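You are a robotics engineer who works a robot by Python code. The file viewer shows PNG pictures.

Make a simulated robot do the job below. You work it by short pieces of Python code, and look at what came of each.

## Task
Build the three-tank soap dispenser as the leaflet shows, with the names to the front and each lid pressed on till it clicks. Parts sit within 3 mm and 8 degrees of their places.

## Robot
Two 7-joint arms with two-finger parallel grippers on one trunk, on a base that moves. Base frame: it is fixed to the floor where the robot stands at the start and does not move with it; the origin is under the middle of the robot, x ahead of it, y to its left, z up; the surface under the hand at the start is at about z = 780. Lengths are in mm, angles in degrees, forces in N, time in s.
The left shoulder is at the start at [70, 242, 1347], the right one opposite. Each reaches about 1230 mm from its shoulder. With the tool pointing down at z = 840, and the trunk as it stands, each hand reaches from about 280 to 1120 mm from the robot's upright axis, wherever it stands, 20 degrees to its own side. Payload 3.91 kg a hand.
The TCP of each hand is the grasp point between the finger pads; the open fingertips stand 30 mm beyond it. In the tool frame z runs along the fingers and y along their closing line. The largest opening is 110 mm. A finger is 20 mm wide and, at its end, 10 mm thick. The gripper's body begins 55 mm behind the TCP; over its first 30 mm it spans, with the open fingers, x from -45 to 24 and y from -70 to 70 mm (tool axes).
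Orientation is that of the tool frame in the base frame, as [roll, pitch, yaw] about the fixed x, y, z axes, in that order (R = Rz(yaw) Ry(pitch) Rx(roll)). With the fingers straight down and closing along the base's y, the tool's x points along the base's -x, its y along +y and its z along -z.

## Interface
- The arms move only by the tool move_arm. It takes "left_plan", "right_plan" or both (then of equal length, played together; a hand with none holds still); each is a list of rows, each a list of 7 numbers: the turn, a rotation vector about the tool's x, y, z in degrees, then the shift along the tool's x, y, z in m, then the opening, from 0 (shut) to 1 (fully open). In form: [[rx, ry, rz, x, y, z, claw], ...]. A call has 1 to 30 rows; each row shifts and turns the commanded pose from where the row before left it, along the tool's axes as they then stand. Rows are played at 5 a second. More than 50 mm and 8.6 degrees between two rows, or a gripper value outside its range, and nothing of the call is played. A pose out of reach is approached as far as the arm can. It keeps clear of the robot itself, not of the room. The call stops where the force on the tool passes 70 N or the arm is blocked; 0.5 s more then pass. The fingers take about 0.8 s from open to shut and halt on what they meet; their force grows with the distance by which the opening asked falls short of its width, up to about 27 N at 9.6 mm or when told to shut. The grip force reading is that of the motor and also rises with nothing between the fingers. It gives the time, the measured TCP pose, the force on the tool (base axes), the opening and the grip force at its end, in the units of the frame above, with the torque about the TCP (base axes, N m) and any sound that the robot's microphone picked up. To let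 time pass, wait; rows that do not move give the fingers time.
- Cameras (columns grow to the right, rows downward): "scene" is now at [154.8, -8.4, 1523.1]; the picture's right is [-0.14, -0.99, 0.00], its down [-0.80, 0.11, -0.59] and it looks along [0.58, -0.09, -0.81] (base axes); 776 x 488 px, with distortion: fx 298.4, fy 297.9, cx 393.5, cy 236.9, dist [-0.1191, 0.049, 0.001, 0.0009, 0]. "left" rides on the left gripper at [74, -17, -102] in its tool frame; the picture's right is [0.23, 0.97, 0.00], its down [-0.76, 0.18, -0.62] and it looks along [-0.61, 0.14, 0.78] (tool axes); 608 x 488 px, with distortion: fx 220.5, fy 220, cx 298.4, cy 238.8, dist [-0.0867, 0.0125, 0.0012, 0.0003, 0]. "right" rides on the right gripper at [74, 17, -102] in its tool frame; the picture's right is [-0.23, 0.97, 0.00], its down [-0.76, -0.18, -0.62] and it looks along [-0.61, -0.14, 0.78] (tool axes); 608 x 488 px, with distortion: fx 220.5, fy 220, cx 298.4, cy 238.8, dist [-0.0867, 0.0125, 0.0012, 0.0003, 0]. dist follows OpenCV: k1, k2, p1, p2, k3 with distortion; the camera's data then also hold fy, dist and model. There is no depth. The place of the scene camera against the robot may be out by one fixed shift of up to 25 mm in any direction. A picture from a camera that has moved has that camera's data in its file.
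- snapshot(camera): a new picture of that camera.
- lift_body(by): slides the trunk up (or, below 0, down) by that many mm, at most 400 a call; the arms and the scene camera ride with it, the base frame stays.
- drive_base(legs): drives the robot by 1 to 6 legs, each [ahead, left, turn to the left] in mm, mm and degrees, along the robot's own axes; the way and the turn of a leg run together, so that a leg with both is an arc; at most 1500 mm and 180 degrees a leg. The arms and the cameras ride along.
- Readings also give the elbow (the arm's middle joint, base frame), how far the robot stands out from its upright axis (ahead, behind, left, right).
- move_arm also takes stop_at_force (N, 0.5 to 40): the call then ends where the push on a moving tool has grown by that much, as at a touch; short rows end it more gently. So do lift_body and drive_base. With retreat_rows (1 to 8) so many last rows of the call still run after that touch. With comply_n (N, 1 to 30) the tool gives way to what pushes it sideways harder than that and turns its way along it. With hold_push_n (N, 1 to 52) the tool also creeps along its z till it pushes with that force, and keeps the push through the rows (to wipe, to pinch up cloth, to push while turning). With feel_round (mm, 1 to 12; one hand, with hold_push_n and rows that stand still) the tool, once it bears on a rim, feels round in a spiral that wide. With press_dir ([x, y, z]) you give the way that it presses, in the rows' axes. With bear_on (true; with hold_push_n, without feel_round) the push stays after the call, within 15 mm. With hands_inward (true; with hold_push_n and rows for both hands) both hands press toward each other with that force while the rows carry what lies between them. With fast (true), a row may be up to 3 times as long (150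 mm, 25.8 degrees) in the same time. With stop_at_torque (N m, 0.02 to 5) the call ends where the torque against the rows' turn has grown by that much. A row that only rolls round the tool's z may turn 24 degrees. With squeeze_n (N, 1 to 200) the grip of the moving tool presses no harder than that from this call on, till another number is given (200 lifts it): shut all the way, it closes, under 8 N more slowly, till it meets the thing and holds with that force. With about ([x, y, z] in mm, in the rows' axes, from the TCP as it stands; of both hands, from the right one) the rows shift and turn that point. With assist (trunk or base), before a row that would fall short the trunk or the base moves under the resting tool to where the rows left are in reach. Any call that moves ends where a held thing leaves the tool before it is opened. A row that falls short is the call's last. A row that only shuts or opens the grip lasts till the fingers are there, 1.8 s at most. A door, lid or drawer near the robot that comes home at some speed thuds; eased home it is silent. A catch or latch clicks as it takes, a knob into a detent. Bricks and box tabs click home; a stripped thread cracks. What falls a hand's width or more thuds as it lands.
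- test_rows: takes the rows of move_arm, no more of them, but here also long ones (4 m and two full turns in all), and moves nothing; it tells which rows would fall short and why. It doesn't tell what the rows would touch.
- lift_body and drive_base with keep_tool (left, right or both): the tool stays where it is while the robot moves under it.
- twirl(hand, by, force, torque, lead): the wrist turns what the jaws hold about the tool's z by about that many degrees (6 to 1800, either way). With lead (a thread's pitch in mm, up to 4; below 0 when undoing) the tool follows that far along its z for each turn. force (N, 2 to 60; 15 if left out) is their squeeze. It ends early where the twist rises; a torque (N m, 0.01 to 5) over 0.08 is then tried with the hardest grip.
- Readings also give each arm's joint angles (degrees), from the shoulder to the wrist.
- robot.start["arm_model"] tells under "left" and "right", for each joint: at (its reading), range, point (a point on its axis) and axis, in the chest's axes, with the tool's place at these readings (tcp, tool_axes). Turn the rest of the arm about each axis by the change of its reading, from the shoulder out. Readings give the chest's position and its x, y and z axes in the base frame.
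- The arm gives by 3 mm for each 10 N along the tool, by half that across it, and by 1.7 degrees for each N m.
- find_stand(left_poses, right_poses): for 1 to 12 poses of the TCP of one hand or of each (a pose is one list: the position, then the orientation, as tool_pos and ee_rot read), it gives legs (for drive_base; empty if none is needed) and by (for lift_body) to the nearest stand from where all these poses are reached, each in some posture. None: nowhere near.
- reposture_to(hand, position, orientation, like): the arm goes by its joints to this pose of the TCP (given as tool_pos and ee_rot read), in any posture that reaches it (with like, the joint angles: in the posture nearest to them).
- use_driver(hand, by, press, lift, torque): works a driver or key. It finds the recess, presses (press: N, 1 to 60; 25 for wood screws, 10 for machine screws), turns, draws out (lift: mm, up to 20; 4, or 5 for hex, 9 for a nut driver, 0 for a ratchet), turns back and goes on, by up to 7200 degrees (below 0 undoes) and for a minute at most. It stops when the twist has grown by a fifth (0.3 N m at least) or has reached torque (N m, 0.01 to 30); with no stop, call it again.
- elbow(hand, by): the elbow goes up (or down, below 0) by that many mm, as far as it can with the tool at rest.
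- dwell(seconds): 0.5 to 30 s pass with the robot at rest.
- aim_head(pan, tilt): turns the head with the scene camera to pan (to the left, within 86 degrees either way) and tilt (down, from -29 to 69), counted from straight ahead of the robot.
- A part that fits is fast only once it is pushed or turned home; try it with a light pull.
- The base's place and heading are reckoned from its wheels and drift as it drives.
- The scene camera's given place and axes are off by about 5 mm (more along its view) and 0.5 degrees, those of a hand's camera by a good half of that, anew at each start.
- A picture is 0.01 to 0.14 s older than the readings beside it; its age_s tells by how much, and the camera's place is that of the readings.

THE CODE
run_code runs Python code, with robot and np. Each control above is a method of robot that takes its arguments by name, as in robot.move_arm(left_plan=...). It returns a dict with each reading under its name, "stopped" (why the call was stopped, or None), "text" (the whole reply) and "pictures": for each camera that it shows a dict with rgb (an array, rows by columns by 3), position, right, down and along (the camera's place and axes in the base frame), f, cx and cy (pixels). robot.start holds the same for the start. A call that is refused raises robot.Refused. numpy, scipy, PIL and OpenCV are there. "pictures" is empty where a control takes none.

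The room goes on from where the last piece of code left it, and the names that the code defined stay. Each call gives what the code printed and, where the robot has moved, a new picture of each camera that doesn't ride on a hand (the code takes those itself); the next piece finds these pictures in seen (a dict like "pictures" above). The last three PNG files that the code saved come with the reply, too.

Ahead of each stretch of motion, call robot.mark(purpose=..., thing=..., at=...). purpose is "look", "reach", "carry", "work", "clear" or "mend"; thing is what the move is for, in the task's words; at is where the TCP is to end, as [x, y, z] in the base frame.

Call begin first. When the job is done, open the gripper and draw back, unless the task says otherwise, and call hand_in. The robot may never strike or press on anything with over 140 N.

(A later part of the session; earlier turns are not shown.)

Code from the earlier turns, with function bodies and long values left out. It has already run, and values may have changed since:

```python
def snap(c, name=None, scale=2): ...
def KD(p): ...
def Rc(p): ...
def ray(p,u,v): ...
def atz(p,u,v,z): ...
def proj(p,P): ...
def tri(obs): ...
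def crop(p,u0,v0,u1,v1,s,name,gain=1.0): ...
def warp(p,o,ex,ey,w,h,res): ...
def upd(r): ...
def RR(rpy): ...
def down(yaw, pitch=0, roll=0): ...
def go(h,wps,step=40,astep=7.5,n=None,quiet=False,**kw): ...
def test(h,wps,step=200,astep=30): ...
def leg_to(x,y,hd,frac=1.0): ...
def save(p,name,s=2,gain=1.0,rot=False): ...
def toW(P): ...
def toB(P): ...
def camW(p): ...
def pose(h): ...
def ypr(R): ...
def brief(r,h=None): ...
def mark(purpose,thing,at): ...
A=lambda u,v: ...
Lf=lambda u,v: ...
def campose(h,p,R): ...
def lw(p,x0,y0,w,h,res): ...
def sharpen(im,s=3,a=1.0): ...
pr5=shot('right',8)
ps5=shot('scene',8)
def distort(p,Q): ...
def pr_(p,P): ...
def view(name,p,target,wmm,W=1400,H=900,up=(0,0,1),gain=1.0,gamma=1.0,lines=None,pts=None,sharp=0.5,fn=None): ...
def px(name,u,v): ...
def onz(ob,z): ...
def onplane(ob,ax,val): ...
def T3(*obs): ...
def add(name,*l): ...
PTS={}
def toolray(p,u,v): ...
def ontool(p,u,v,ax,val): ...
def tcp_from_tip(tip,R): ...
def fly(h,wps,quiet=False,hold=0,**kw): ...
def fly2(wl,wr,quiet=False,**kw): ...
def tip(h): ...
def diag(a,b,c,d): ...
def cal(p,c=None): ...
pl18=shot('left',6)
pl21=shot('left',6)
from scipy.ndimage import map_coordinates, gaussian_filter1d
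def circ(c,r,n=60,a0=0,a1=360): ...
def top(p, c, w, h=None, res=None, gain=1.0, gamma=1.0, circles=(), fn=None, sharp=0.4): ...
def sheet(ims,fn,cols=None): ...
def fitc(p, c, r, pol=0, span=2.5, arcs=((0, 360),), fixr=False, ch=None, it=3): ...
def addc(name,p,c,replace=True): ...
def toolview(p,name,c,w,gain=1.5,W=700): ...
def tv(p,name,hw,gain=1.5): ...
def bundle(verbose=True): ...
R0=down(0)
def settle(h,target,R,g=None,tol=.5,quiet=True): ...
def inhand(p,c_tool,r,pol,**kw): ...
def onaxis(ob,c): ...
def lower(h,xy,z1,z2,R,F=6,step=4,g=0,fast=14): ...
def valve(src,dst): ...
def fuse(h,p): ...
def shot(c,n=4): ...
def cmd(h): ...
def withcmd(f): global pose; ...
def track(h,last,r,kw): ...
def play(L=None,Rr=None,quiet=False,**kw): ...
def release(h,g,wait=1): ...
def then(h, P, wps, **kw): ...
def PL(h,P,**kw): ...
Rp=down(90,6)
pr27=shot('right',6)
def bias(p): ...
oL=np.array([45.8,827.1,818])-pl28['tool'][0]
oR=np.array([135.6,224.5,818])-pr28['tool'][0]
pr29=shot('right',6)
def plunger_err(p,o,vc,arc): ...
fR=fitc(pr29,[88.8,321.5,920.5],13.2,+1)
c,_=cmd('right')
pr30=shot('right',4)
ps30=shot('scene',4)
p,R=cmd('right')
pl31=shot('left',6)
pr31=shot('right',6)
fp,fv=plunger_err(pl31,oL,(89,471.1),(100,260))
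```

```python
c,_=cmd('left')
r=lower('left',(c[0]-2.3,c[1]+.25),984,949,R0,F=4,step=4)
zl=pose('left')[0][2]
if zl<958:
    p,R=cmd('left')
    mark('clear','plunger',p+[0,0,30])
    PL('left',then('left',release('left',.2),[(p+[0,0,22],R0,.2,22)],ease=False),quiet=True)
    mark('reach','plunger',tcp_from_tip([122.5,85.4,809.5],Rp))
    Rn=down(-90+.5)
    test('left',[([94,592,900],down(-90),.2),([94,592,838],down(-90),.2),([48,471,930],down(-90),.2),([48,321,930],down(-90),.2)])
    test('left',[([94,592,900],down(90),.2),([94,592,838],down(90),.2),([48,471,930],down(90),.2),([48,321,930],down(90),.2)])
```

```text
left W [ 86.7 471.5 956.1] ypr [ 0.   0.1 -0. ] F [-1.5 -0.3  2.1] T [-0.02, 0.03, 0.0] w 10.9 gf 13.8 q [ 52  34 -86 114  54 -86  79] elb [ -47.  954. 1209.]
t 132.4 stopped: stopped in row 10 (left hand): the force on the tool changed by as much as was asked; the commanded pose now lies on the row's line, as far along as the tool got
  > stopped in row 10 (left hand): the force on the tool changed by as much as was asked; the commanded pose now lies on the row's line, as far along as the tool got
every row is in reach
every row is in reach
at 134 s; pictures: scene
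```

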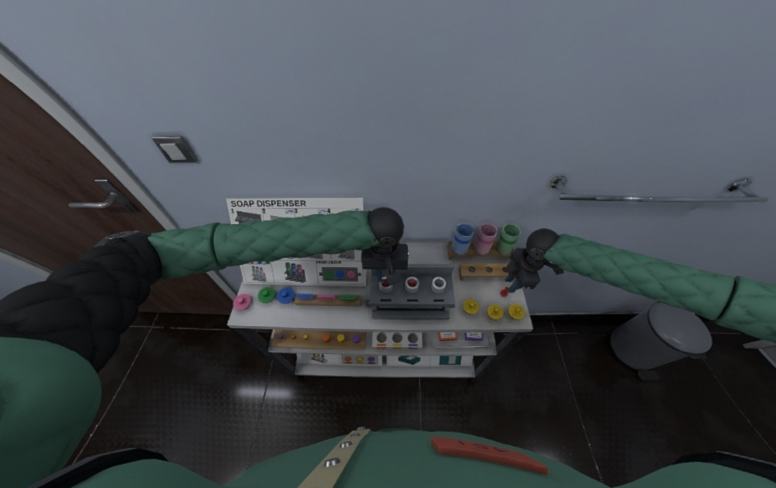

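```python
fly('right',[(tcp_from_tip([122.4,85.4,809.5],Rp)+bias(pr31)*.5,Rp,.2,12)],quiet=True)
go('right',[(None,None,0)],n=1,squeeze_n=15)
pr32=shot('right',2); oR=np.array([122.4,85.4,818])-pr32['tool'][0]; oR[0]=-.3; print(oR)
mark('carry','plunger',np.array([87,321.3,933])-oR)
cl,_=cmd('left'); cr,_=cmd('right'); Rn=down(-89)
fly2([(cl+[0,20,20],down(-5),.2),([95,592,950],down(-70),.22),([95,592.5,872],Rn,.22,30)],[(cr+[0,0,40],Rp,0,20),([100,180,995],Rp,0),(np.array([87,300,982])-oR,Rp,0),(np.array([87,321.3,970])-oR,Rp,0,20)],blend=35)
pl33=shot('left',6); pr33=shot('right',6)
fp,fv=plunger_err(pr33,oR,(87,321.3),(190,350))
top(pr33,[88,325,920.5],70,res=.1,gain=1.5,circles=[(fp[0],11.7),(fv[0],13.2),(fv[0],19)],fn='a.png'); print(cal(pr33)['position'])
top(pl33,[95,600,823.7],110,50,res=.08,gain=1.1,fn='b.png')
view('l33',pl33,[70,430,915],200,1200,800)
```

```text
right W [122.3  83.  840.5] ypr [89.9  6.4 -0.1] F [-0.3 -0.4 -0.3] T [0.01, -0.0, 0.01] w 10.9 gf 13.4 q [ 35  58 -72 103  60 -63 -45] elb [-218. -250. 1241.]
t 136.1 stopped: None
[ -0.3   2.3 -22.5]
left W [ 94.1 592.7 873. ] ypr [-89.1  -0.1  -0.2] F [ 0.6 -0.1 -0.9] T [-0.02, 0.05, 0.02] w 23.5 gf 0.0 q [  59   43 -102  109   55  -68  -14] elb [ -62. 1022. 1275.]
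right W [ 85.8 318.1 992.6] ypr [89.9  6.3 -0.1] F [ 0.3 -0.  -0.4] T [0.01, 0.02, 0.02] w 10.9 gf 13.6 q [ 43  45 -72 120  55 -85 -20] elb [-122. -167. 1203.]
t 139.8 stopped: None
(array([ 84.4, 322.5, 934.9]), 11.7, 0.09, 40) (array([ 86.7, 320.7, 920. ]), 13.2, 0.19, 40)
[  65.   236.9 1085.6]
at 140 s; pictures: scene, a.png, b.png, l33.png
```

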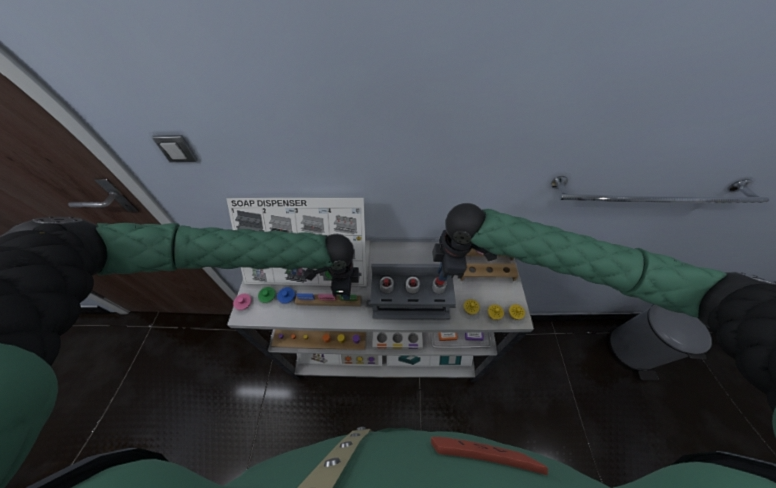

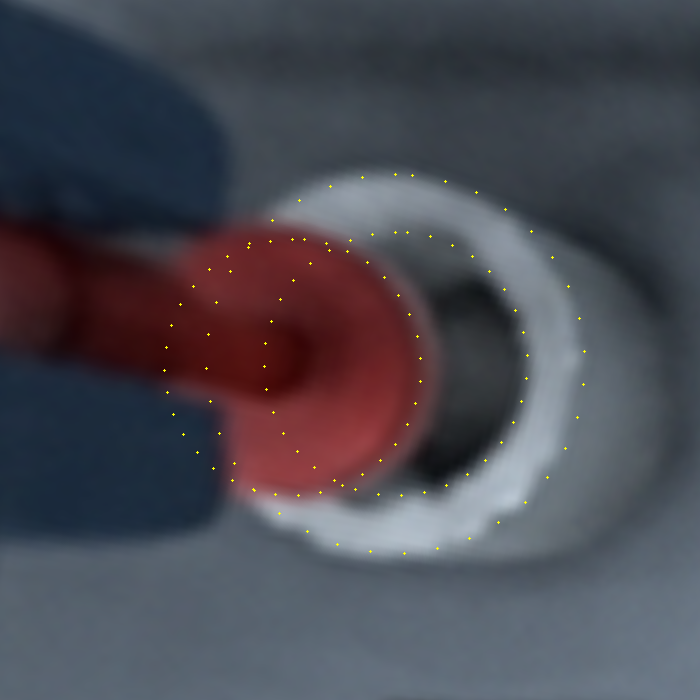

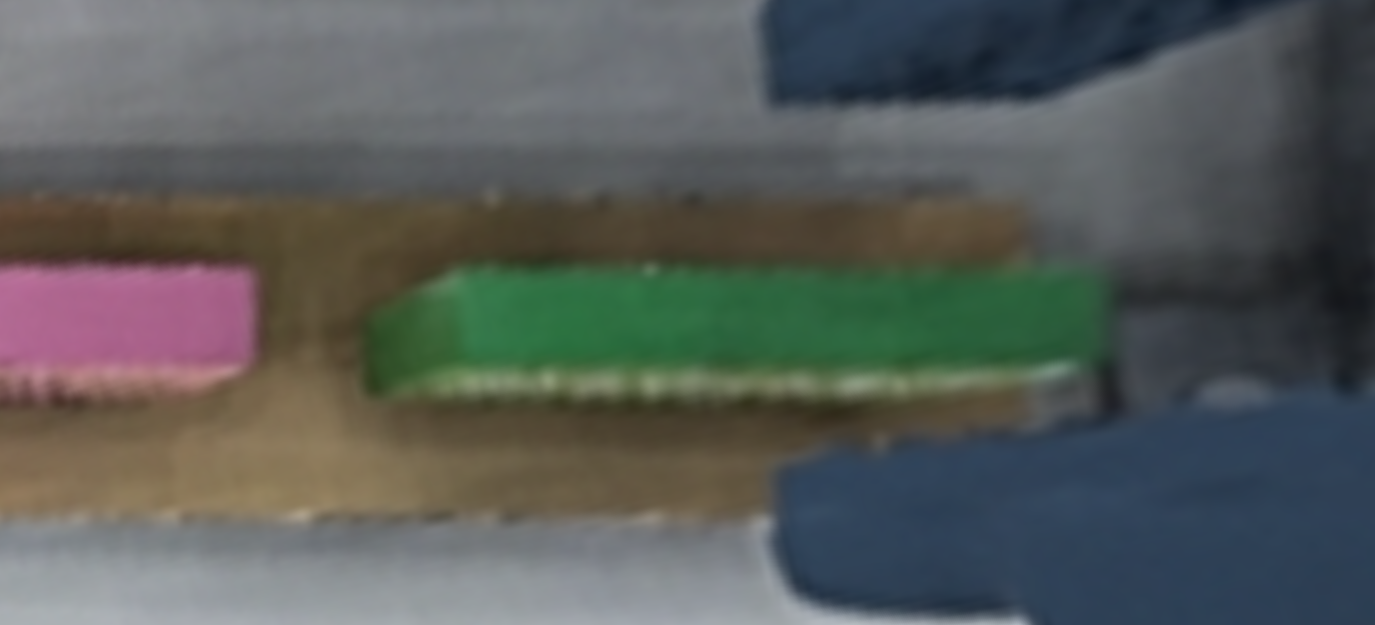

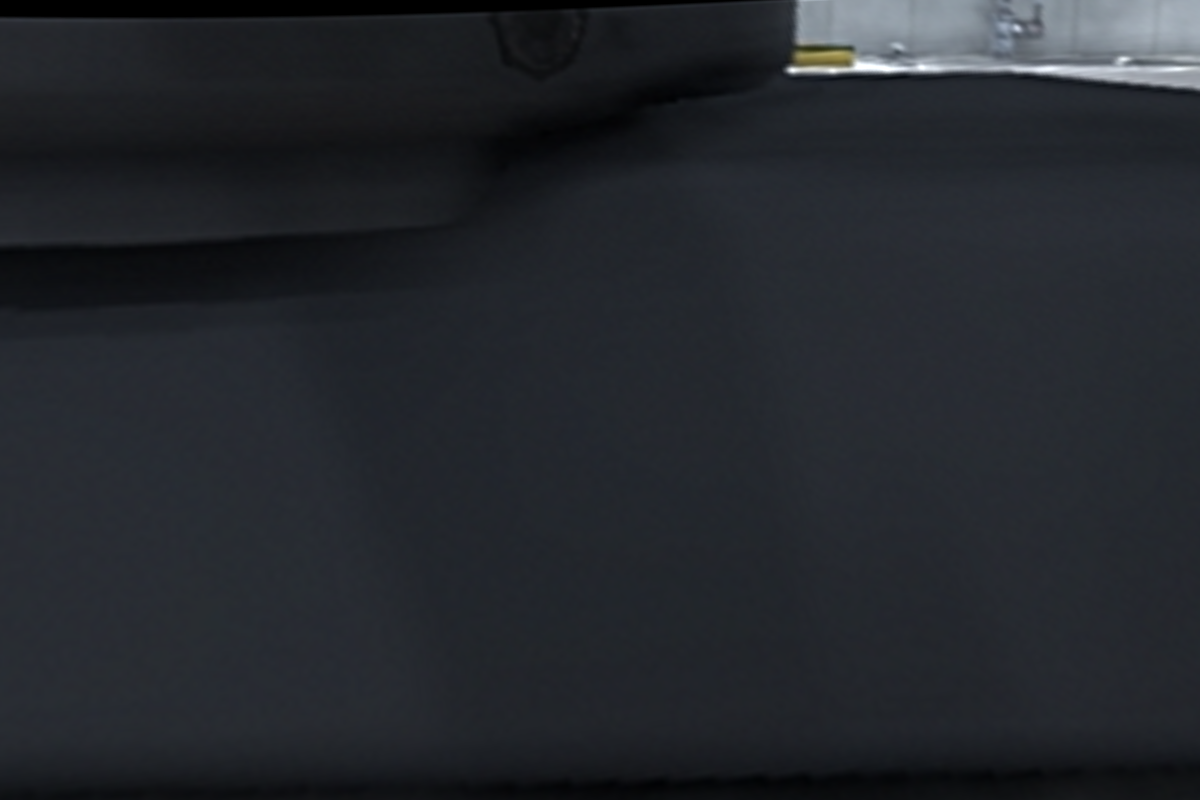

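```python
c,_=cmd('right')
r=lower('right',(c[0]+.9,c[1]-1.6),985,949,Rp,F=4,step=4)
view('s5w',ps5,[300,-50,1080],700,1400,700,gain=1.5)
view('l18w',pl18,[300,-50,1080],500,1000,700,gain=1)
view('l21w',pl21,[300,-50,1080],700,1400,700,gain=1.2)
```

```text
right W [ 86.8 316.7 955.5] ypr [89.9  6.  -0. ] F [-0.8  0.1  1.9] T [0.02, 0.01, -0.01] w 10.9 gf 12.8 q [ 41  44 -73 117  53 -83 -21] elb [-127. -156. 1188.]
t 143.2 stopped: stopped in row 11 (right hand): the force on the tool changed by as much as was asked; the commanded pose now lies on the row's line, as far along as the tool got
  > stopped in row 11 (right hand): the force on the tool changed by as much as was asked; the commanded pose now lies on the row's line, as far along as the tool got
at 143 s; pictures: scene, s5w.png, l18w.png, l21w.png
```

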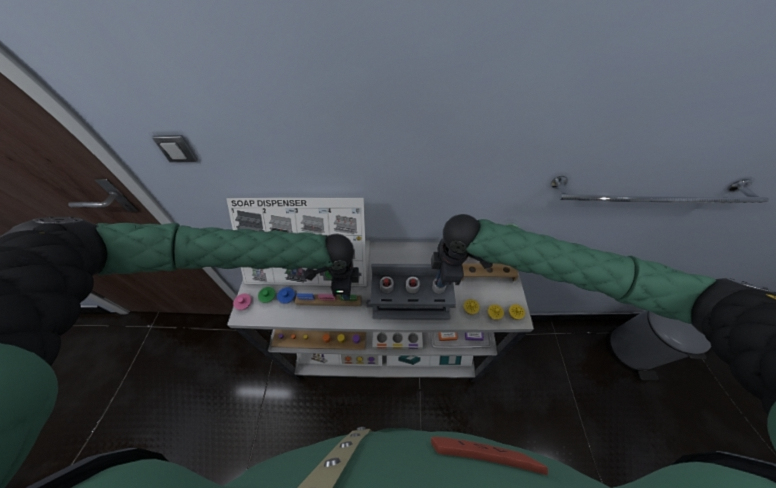

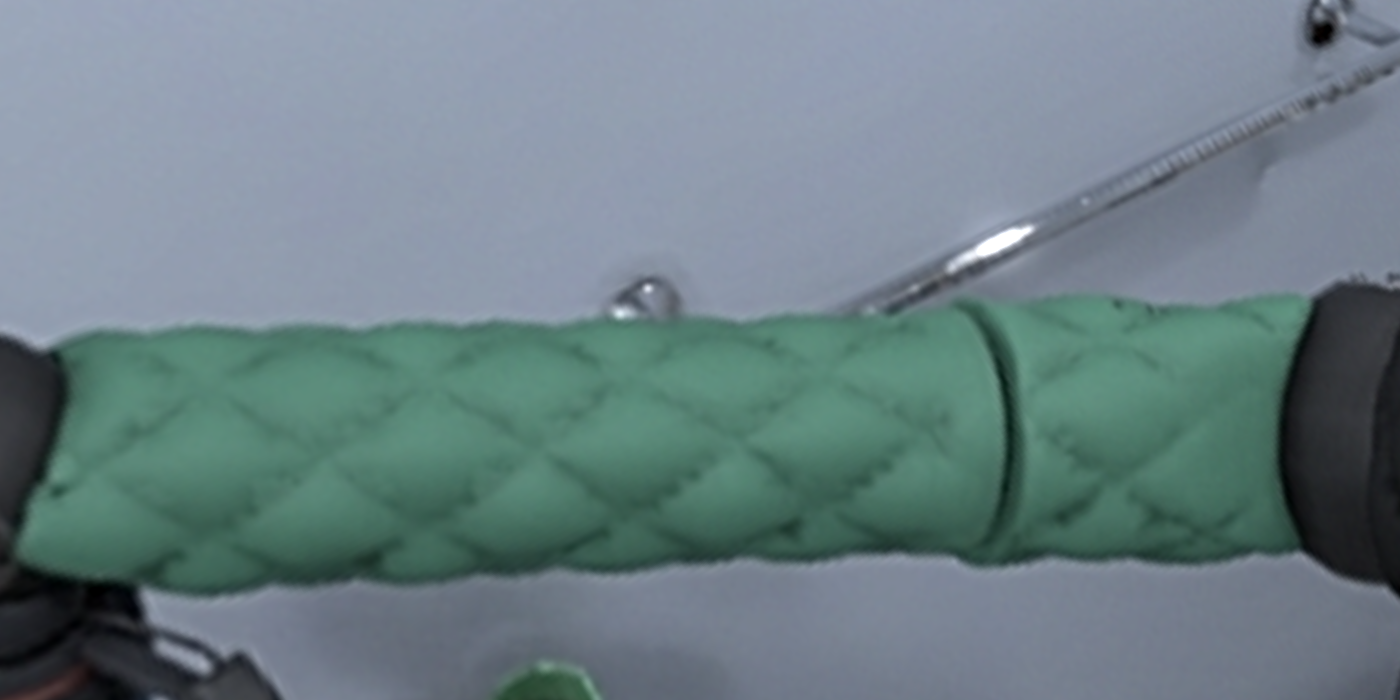

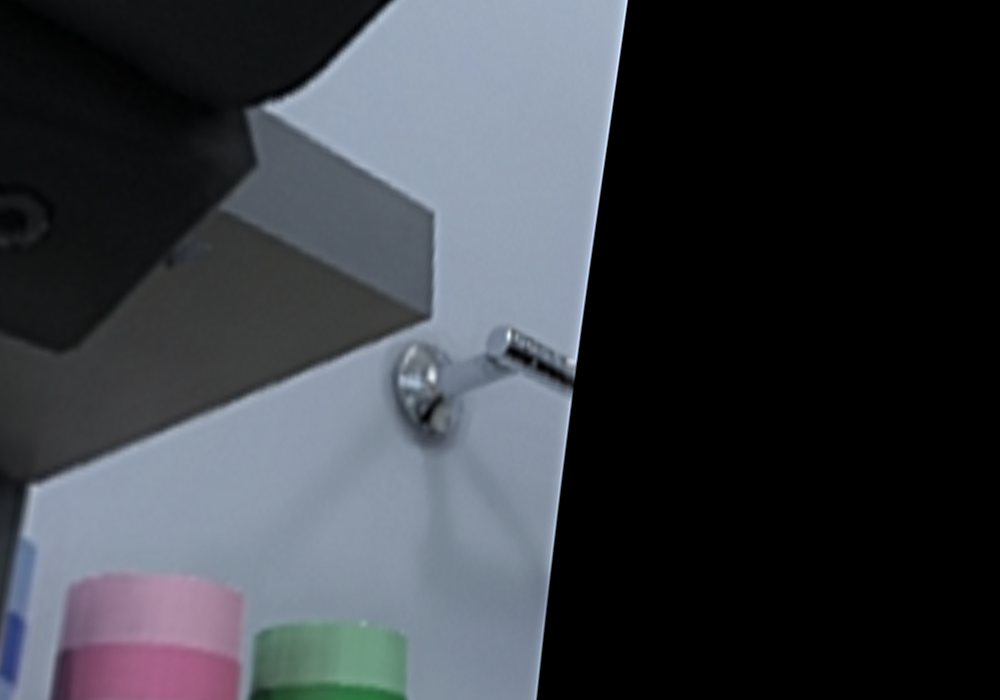

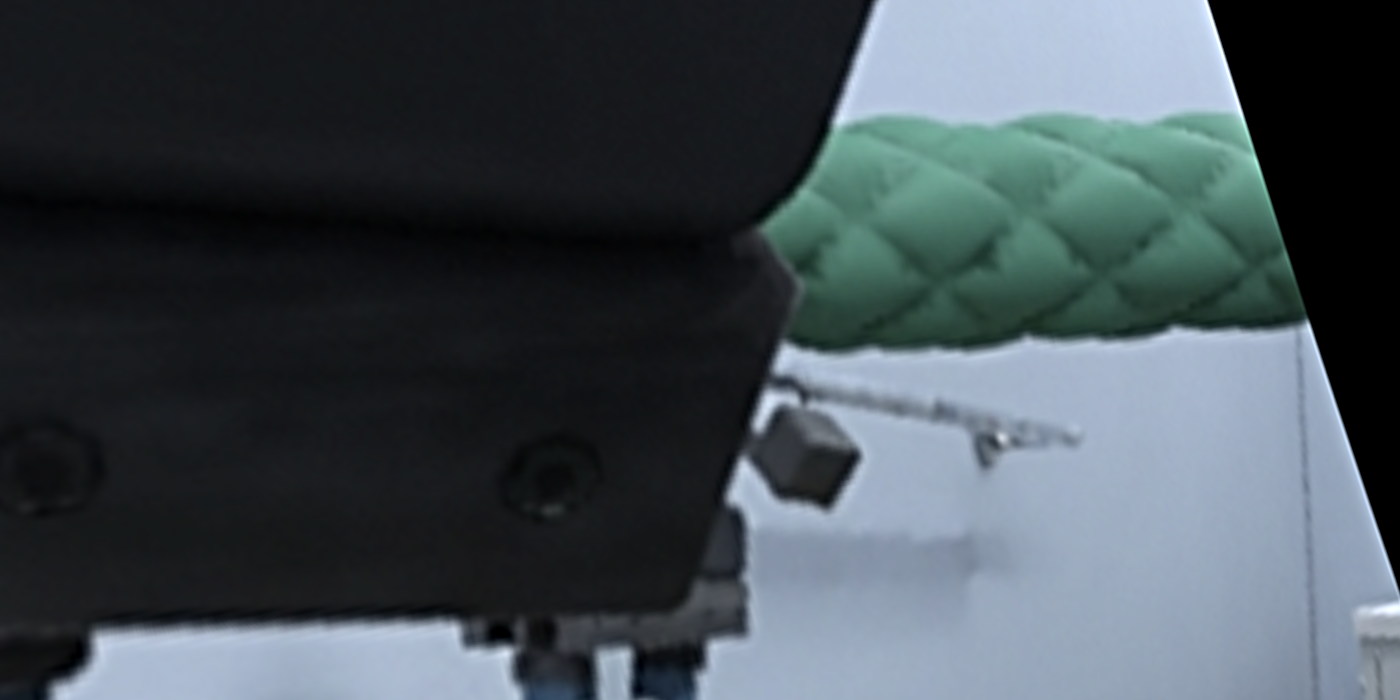

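```python
ps34=shot('scene',6)
view('s34w',ps34,[300,-50,1080],300,900,600,gain=1.5)
print('post',T3(px('l18w',427,392),(ps34,559.3,182.3)),'rail end',T3(px('l18w',502,343),(ps34,561,197.5)))
for nm in('tB','tP','tG'):
    c0=PTS[nm].copy(); c0[2]=914
    for p in(pr5,pl31): 
        f=fitc(p,c0,29,0,span=4); print(nm,f)
view('l31t',pl31,[286,150,880],260,1300,900,gain=1.1)
view('r27t',pr27,[286,190,860],200,1100,1000,gain=1.4)
```

```text
post (array([ 347.9,  -50.2, 1070.8]), [array([-0.9,  0. ]), array([-0.4, -0.3])]) rail end (array([ 282.1,  -32.1, 1070.9]), [array([-1.,  0.]), array([-0.3, -0.3])])
tB (array([288.4, 217.6, 914. ]), 27.44, 0.43, 90)
tB (array([285.1, 219.2, 914. ]), 27.22, 0.38, 79)
tP (array([288.3, 139.7, 914. ]), 27.64, 0.35, 81)
tP (array([286., 142., 914.]), 27.37, 0.4, 88)
tG (array([286.9,  63.9, 914. ]), 25.57, 0.17, 90)
tG (array([281. ,  62.2, 914. ]), 28.02, 0.82, 70)
at 143 s; pictures: s34w.png, l31t.png, r27t.png
```

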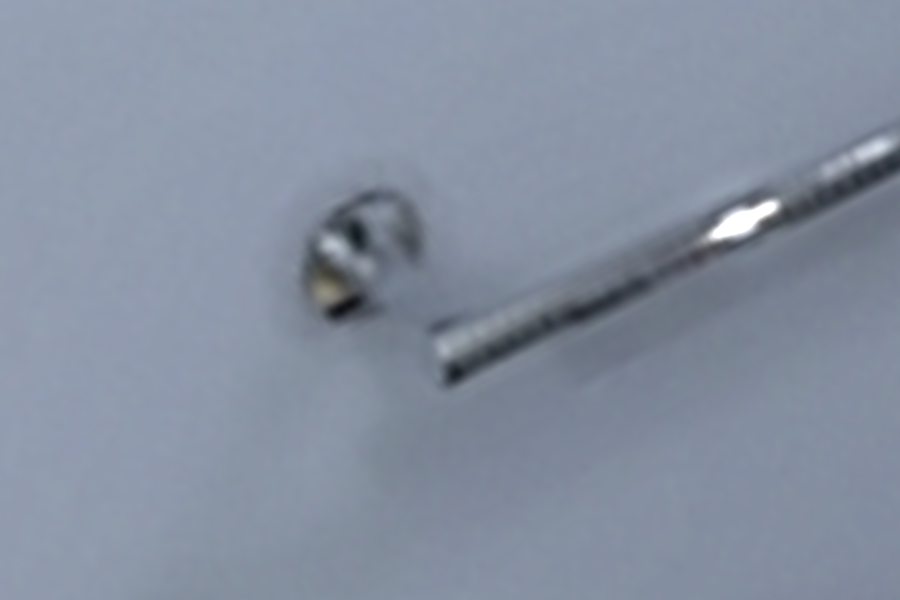

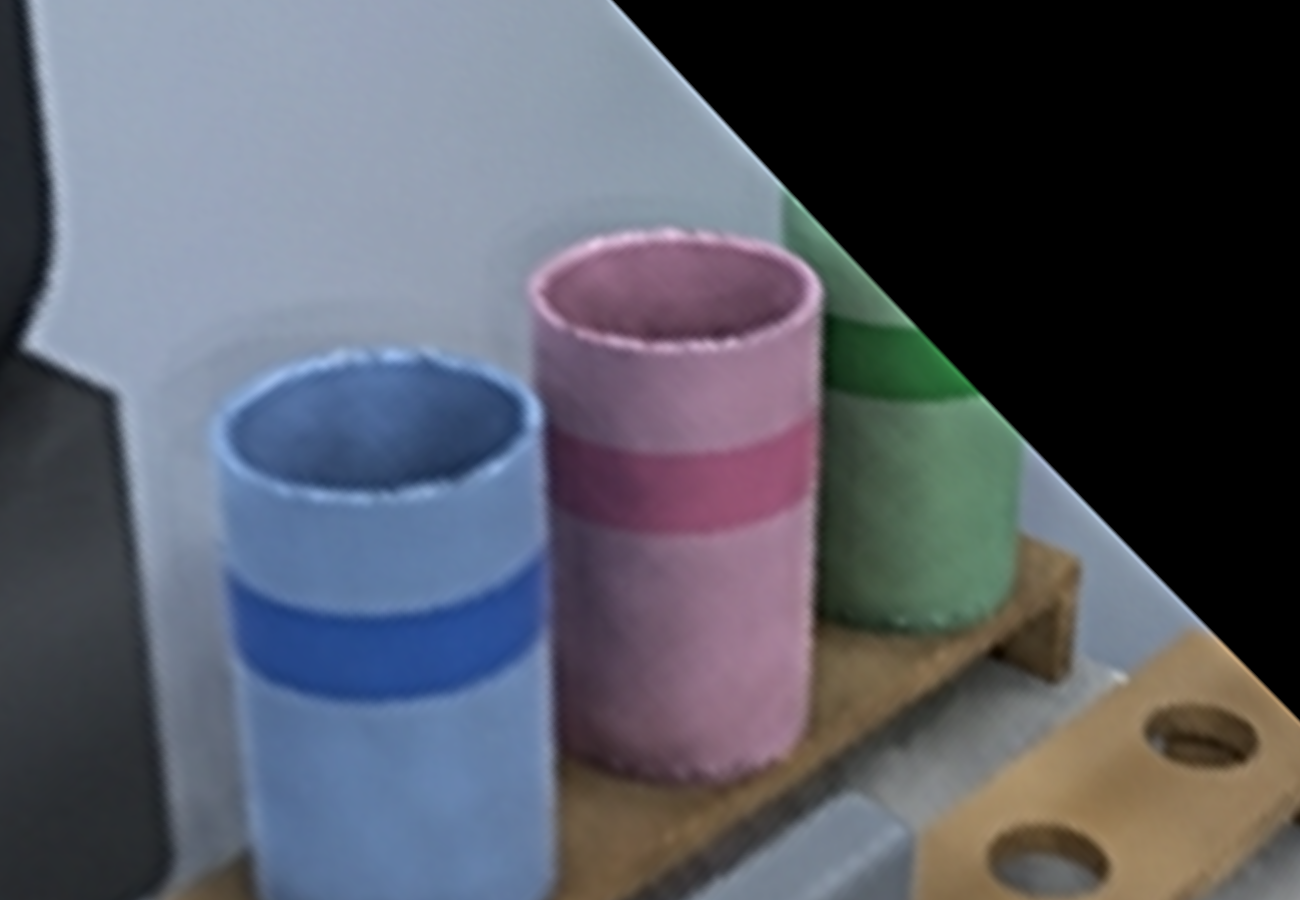

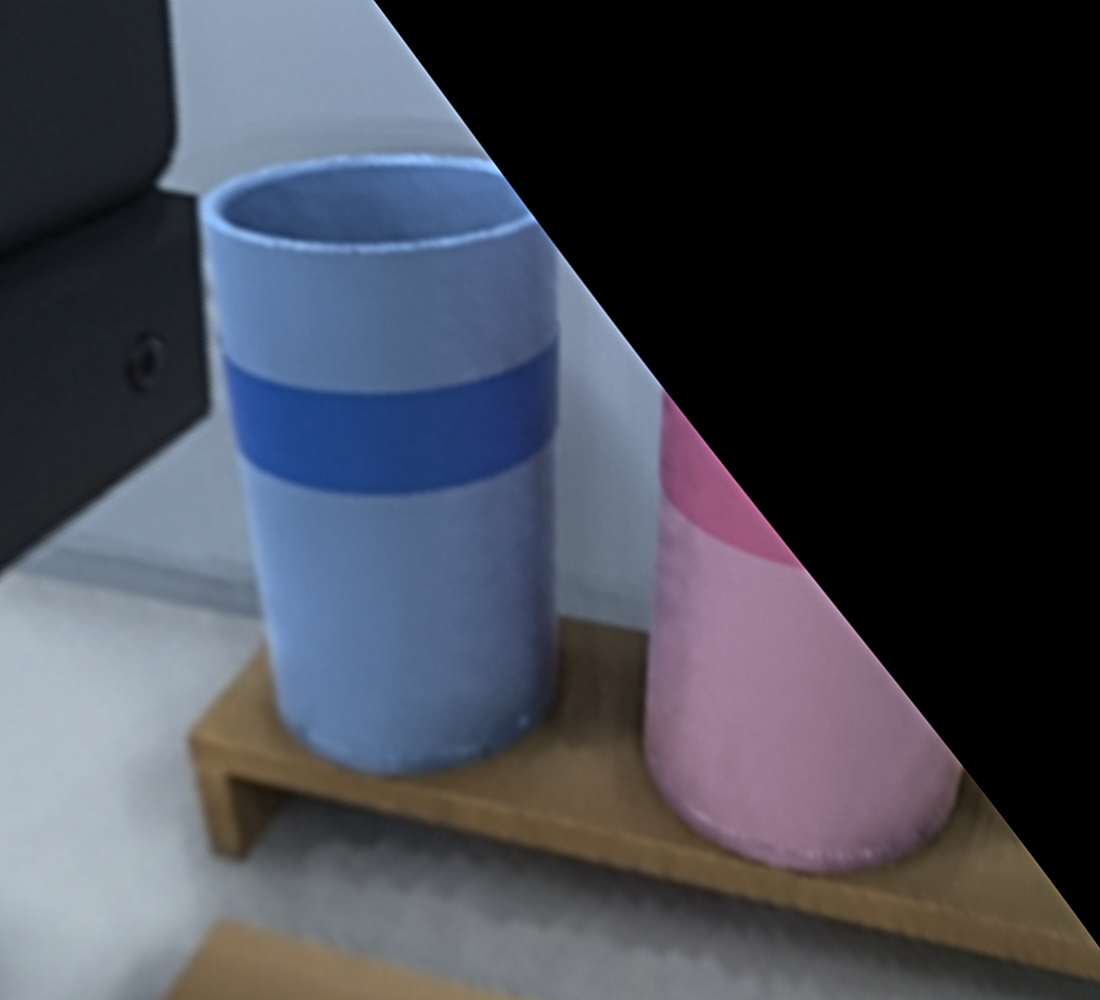

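```python
p,R=cmd('right')
mark('clear','plunger',[-5,215,955])
PL('right',then('right',release('right',.2),[(p+[0,0,22],Rp,.2,22)],ease=False),quiet=True)
mark('reach','name plate SOAP',[94.7,591.9,836])
Rn=down(-90)
fly2([(np.array([94.7,591.9,836])+bias(pl33)*.5,Rn,.18,10)],[(p+[-10,-25,35],down(80,10),.3),([-5,215,955],down(32,35),.6)],blend=30)
go('left',[(None,None,0)],n=1,squeeze_n=20)
pl35=shot('left',4); oN=np.array([94.7,591.9,823.7])-pl35['tool'][0]; print(oN)
oN[0]=0
mark('carry','name plate SOAP',np.array([47.5,471,919])-oN)
cl,_=cmd('left')
fly('left',[(cl+[0,0,35],Rn,0,15),([60,570,965],Rn,0),(np.array([47,490,955])-oN,Rn,0),(np.array([47,471,942])-oN,Rn,0,15)],blend=30)
pl36=shot('left',6); pr36=shot('right',8)
top(pl36,[50,470,891],90,50,res=.07,gain=1.3,fn='a.png')
view('r36',pr36,[48,471,910],100,1000,800,gain=1.4,gamma=.85)
save(pr36,'right.png',2,1.3,True)
```

```text
left W [ 94.6 592.  835.8] ypr [-89.9  -0.3  -0.2] F [-0.  -0.1 -0.6] T [-0.03, -0.02, 0.0] w 19.8 gf 0.1 q [  57   42 -103  106   54  -66  -16] elb [ -62. 1013. 1256.]
right W [ -4.7 215.4 956. ] ypr [32.1 34.9 -0.2] F [-0.2  0.1 -0.2] T [-0.04, -0.02, 0.01] w 66.0 gf 0.0 q [  8  61 -54 132  16 -53  40] elb [-344. -271. 1212.]
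t 147.8 stopped: None
left W [ 94.5 592.3 836. ] ypr [-90.   -0.1  -0.2] F [ 0.9 -0.9  0.4] T [-0.01, 0.0, 0.01] w 6.8 gf 21.4 q [  57   42 -103  106   54  -66  -16] elb [ -62. 1013. 1256.]
t 148.8 stopped: None
[  0.2  -0.1 -12. ]
left W [ 45.8 470.1 954.3] ypr [-90.   -0.1  -0.1] F [-0.5 -0.3 -0.3] T [0.01, -0.0, -0.02] w 6.8 gf 21.7 q [  62   34 -100  117   56  -79   -2] elb [  -9.  953. 1268.]
t 151.0 stopped: None
at 151 s; pictures: scene, a.png, r36.png, right.png
```

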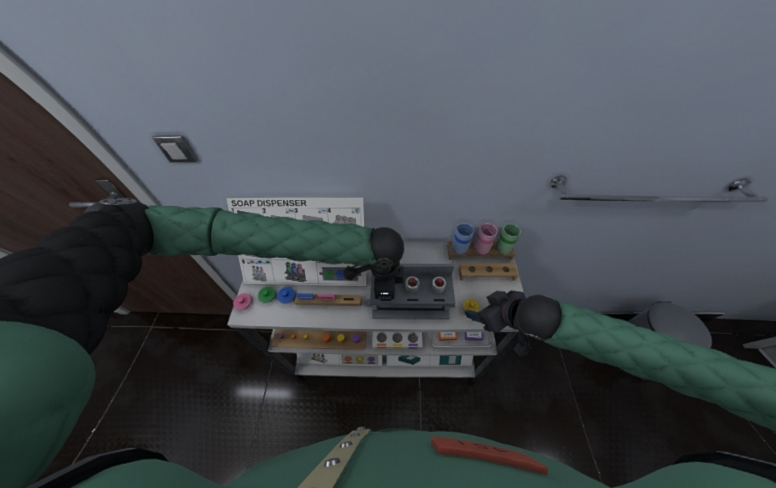

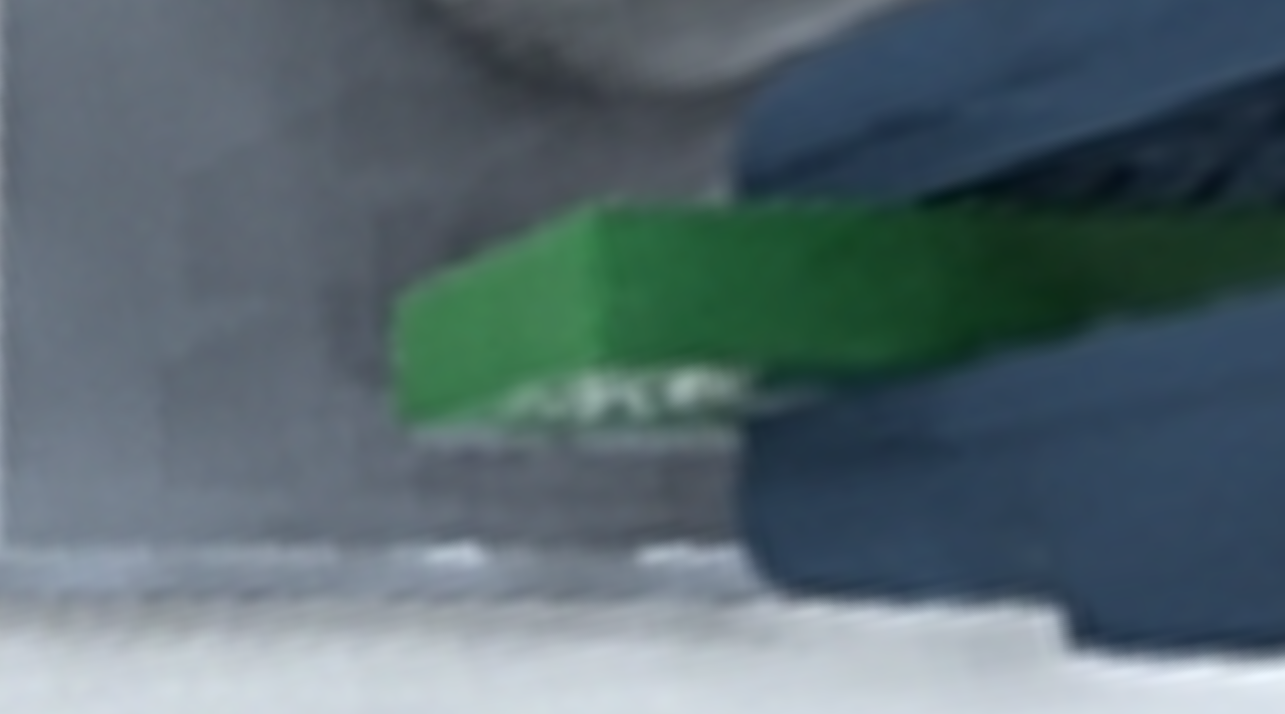

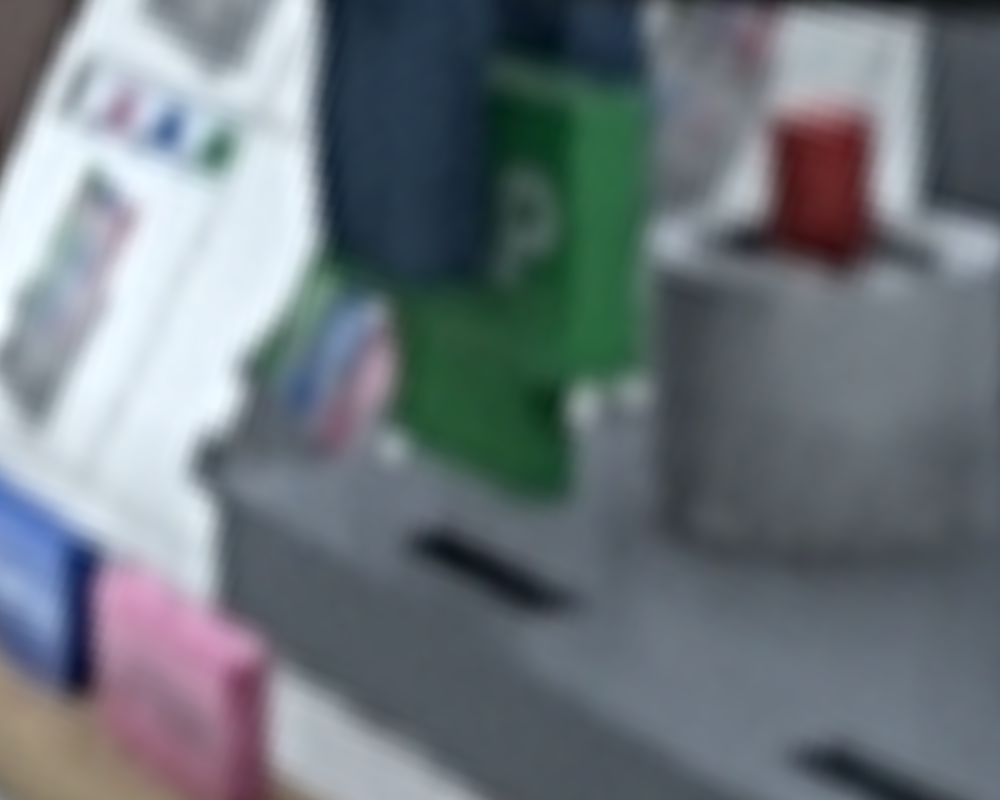

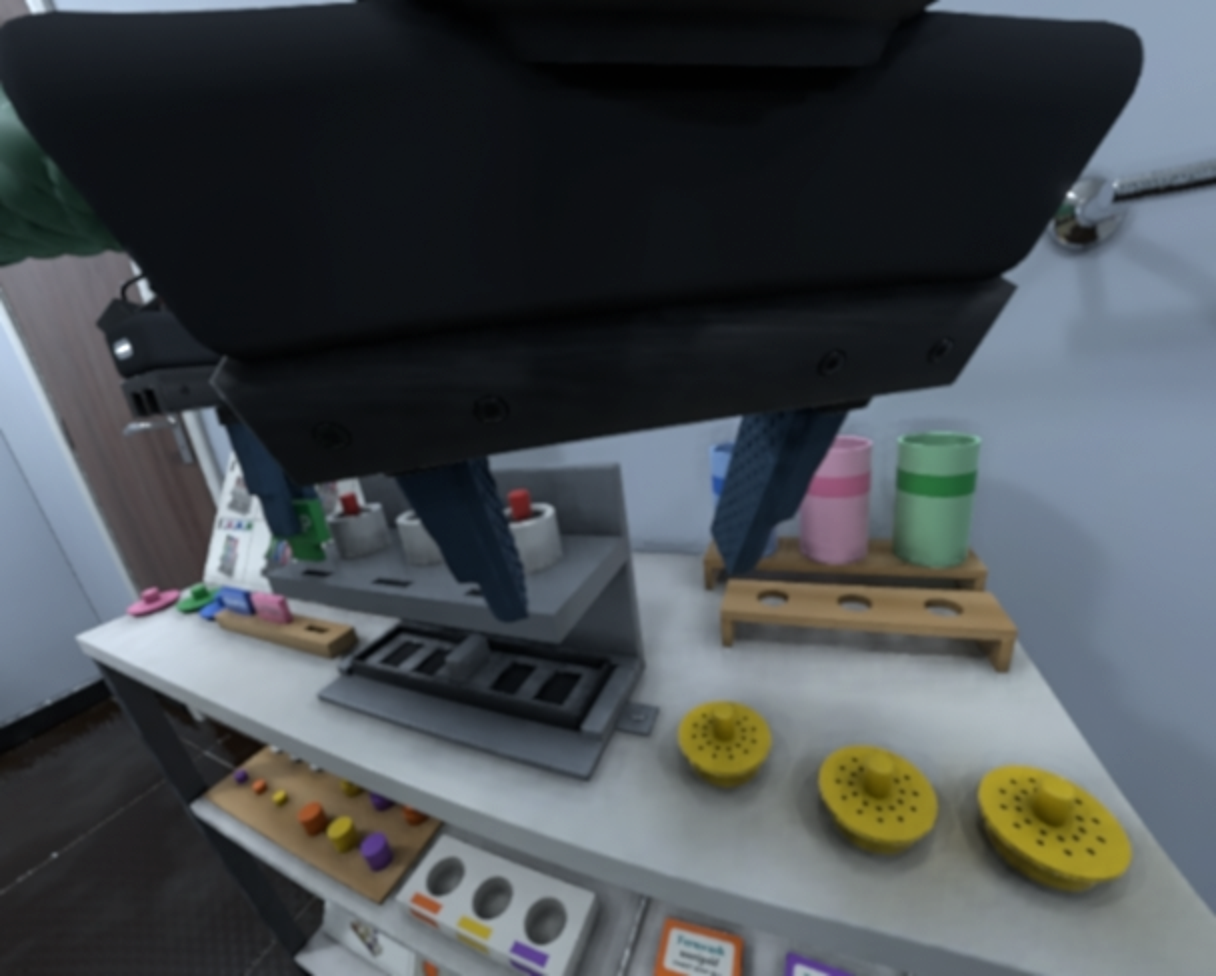

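```python
def toppt(p,c,res,W,H,u,v,z):
    q=cal(p); P=np.array([c[0]-(v-H/2)*res,c[1]-(u-W/2)*res,c[2]]); o=q['position']; return o+(P-o)*(z-o[2])/(P[2]-o[2])
zt=pl36['tool'][0][2]+oN[2]
T=lambda u,v,z:toppt(pl36,[50,470,891],.07,1285,714,u,v,z)
print('tcp',pl36['tool'][0],'top end',T(598,203,zt),T(598,368,zt),'bottom end',T(394,298,zt-28),T(396,428,zt-28),'deck',T(5,548,891))
def edge(p,a,b,nrm,span=3,pol=0,n=25):
    # offset along nrm of the picture's edge near the 3D segment a-b
    q=cal(p); a,b,nrm=[np.array(x,float) for x in(a,b,nrm)]; ds=np.arange(-span,span+.01,.05)
    P=a+(b-a)*np.linspace(0,1,n)[:,None,None]+nrm*ds[None,:,None]; uv=pr_(q,P); img=p['rgb'].astype(float)
    prof=np.stack([map_coordinates(img[...,j],[uv[...,1],uv[...,0]],order=3,mode='nearest') for j in range(3)],-1).mean(0)
    g=gaussian_filter1d(prof,4,axis=0,order=1,mode='nearest'); sc=np.linalg.norm(g,axis=-1) if pol==0 else pol*g.mean(-1)
    return round(float(ds[np.argmax(sc)]),2)
print('deck left edge y',515.5+edge(pl36,[45,515.5,891],[70,515.5,891],[0,1,0]))
top(pl36,[70,480,891],130,110,res=.12,gain=1.3,fn='a.png',circles=[([89,471,920.5],19)])
for a in[(400,420),(570,492),(412,541),(578,603)]: print(onplane(px('r36',*a),1,486 if a[0]<450 else 456))
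```

```text
tcp [ 47.  469.5 954.5] top end [ 50.7 495.4 942.5] [ 42.7 495.4 942.5] bottom end [ 50.5 495.6 914.5] [ 42.6 495.5 914.5] deck [ 36.6 514.6 891. ]
deck left edge y 517.7
[ 44.4 486.  904.9]
[ 47.5 456.  904.3]
[ 45.7 486.  891.6]
[ 48.5 456.  892.9]
at 151 s; pictures: a.png
```

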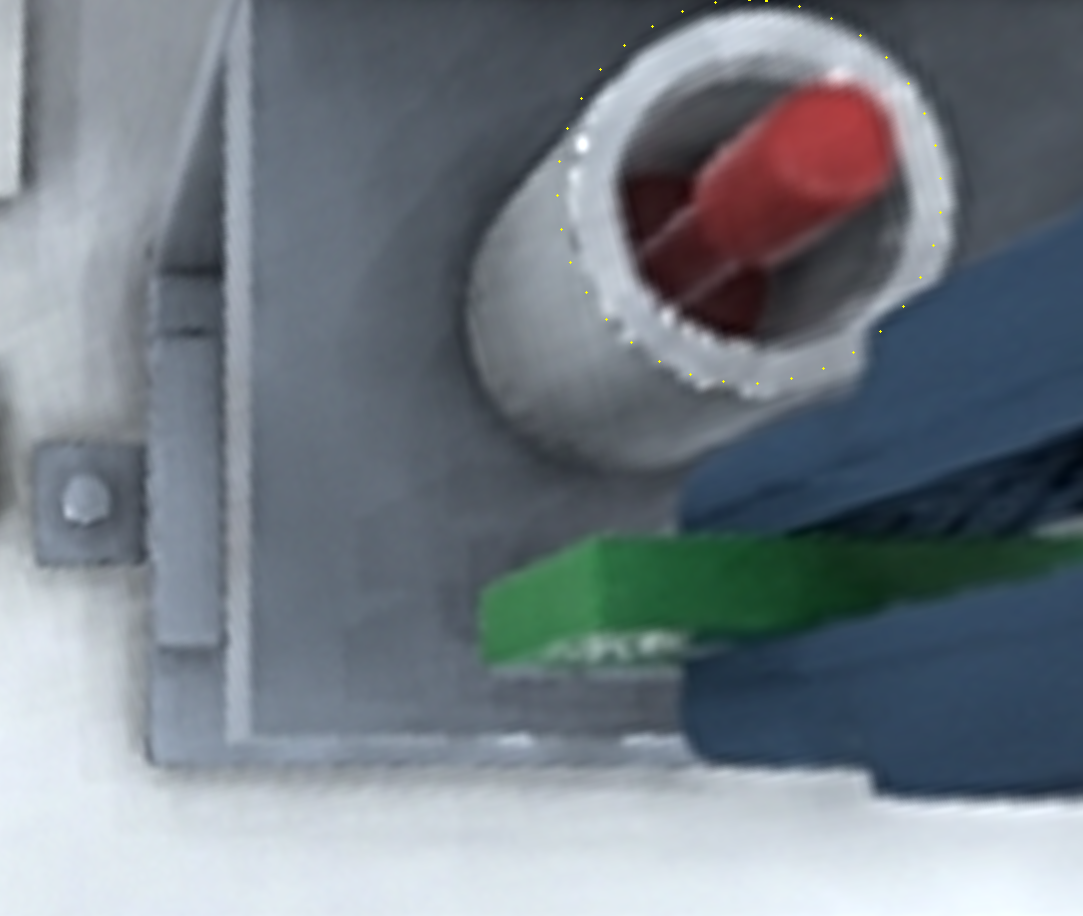

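```python
c,_=cmd('left')
r=lower('left',(c[0]+1.1,c[1]+.9),945,926,Rn,F=5,step=3,fast=8)
pr37=shot('right',6); view('r37',pr37,[48,471,905],100,1000,700,gain=1.4,gamma=.85)
```

```text
left W [ 48.6 470.8 944.8] ypr [-90.   -0.   -0.1] F [-1.1 -0.9 -0.1] T [-0.01, -0.01, 0.01] w 6.8 gf 21.4 q [  61   34 -101  116   56  -78   -3] elb [ -10.  957. 1262.]
t 152.9 stopped: stopped in row 4 (left hand): the force on the tool changed by as much as was asked; the commanded pose now lies on the row's line, as far along as the tool got
  > stopped in row 4 (left hand): the force on the tool changed by as much as was asked; the commanded pose now lies on the row's line, as far along as the tool got
at 153 s; pictures: scene, r37.png
```

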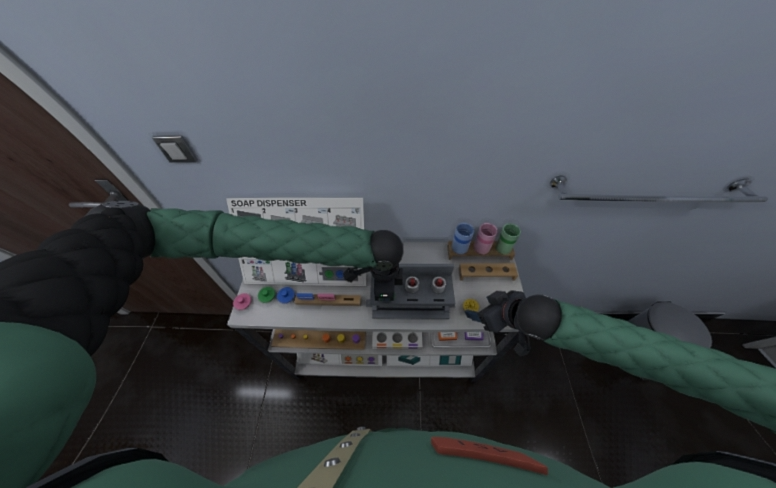

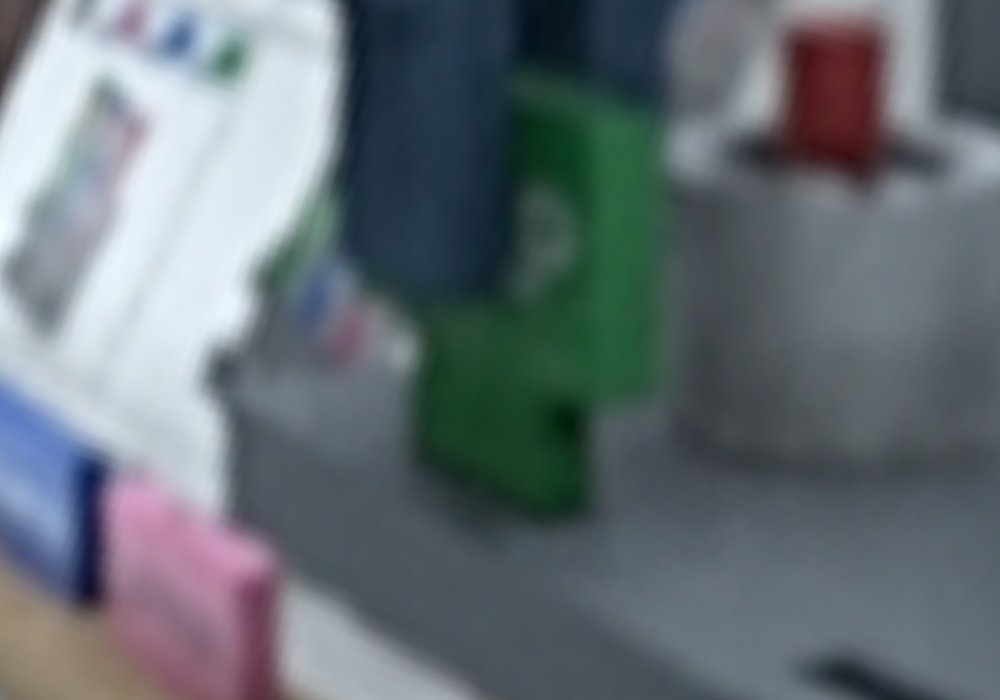

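```python
pl37=shot('left',6); pr37=shot('right',12)
q36=dict(pr37); q36['rgb']=pr36['rgb']
sheet([view('x1',q36,[48,471,896],40,700,600,gain=1.8,gamma=.85,fn=''),view('x2',pr37,[48,471,896],40,700,600,gain=1.8,gamma=.85,fn='')],'a.png')
top(pl37,[55,490,891],70,50,res=.06,gain=1.4,fn='b.png'); print(pl37['tool'][0],cmd('left')[0])
```

```text
[ 49.1 471.  944.3] [ 48.2 471.2 944.8]
at 153 s; pictures: a.png, b.png
```

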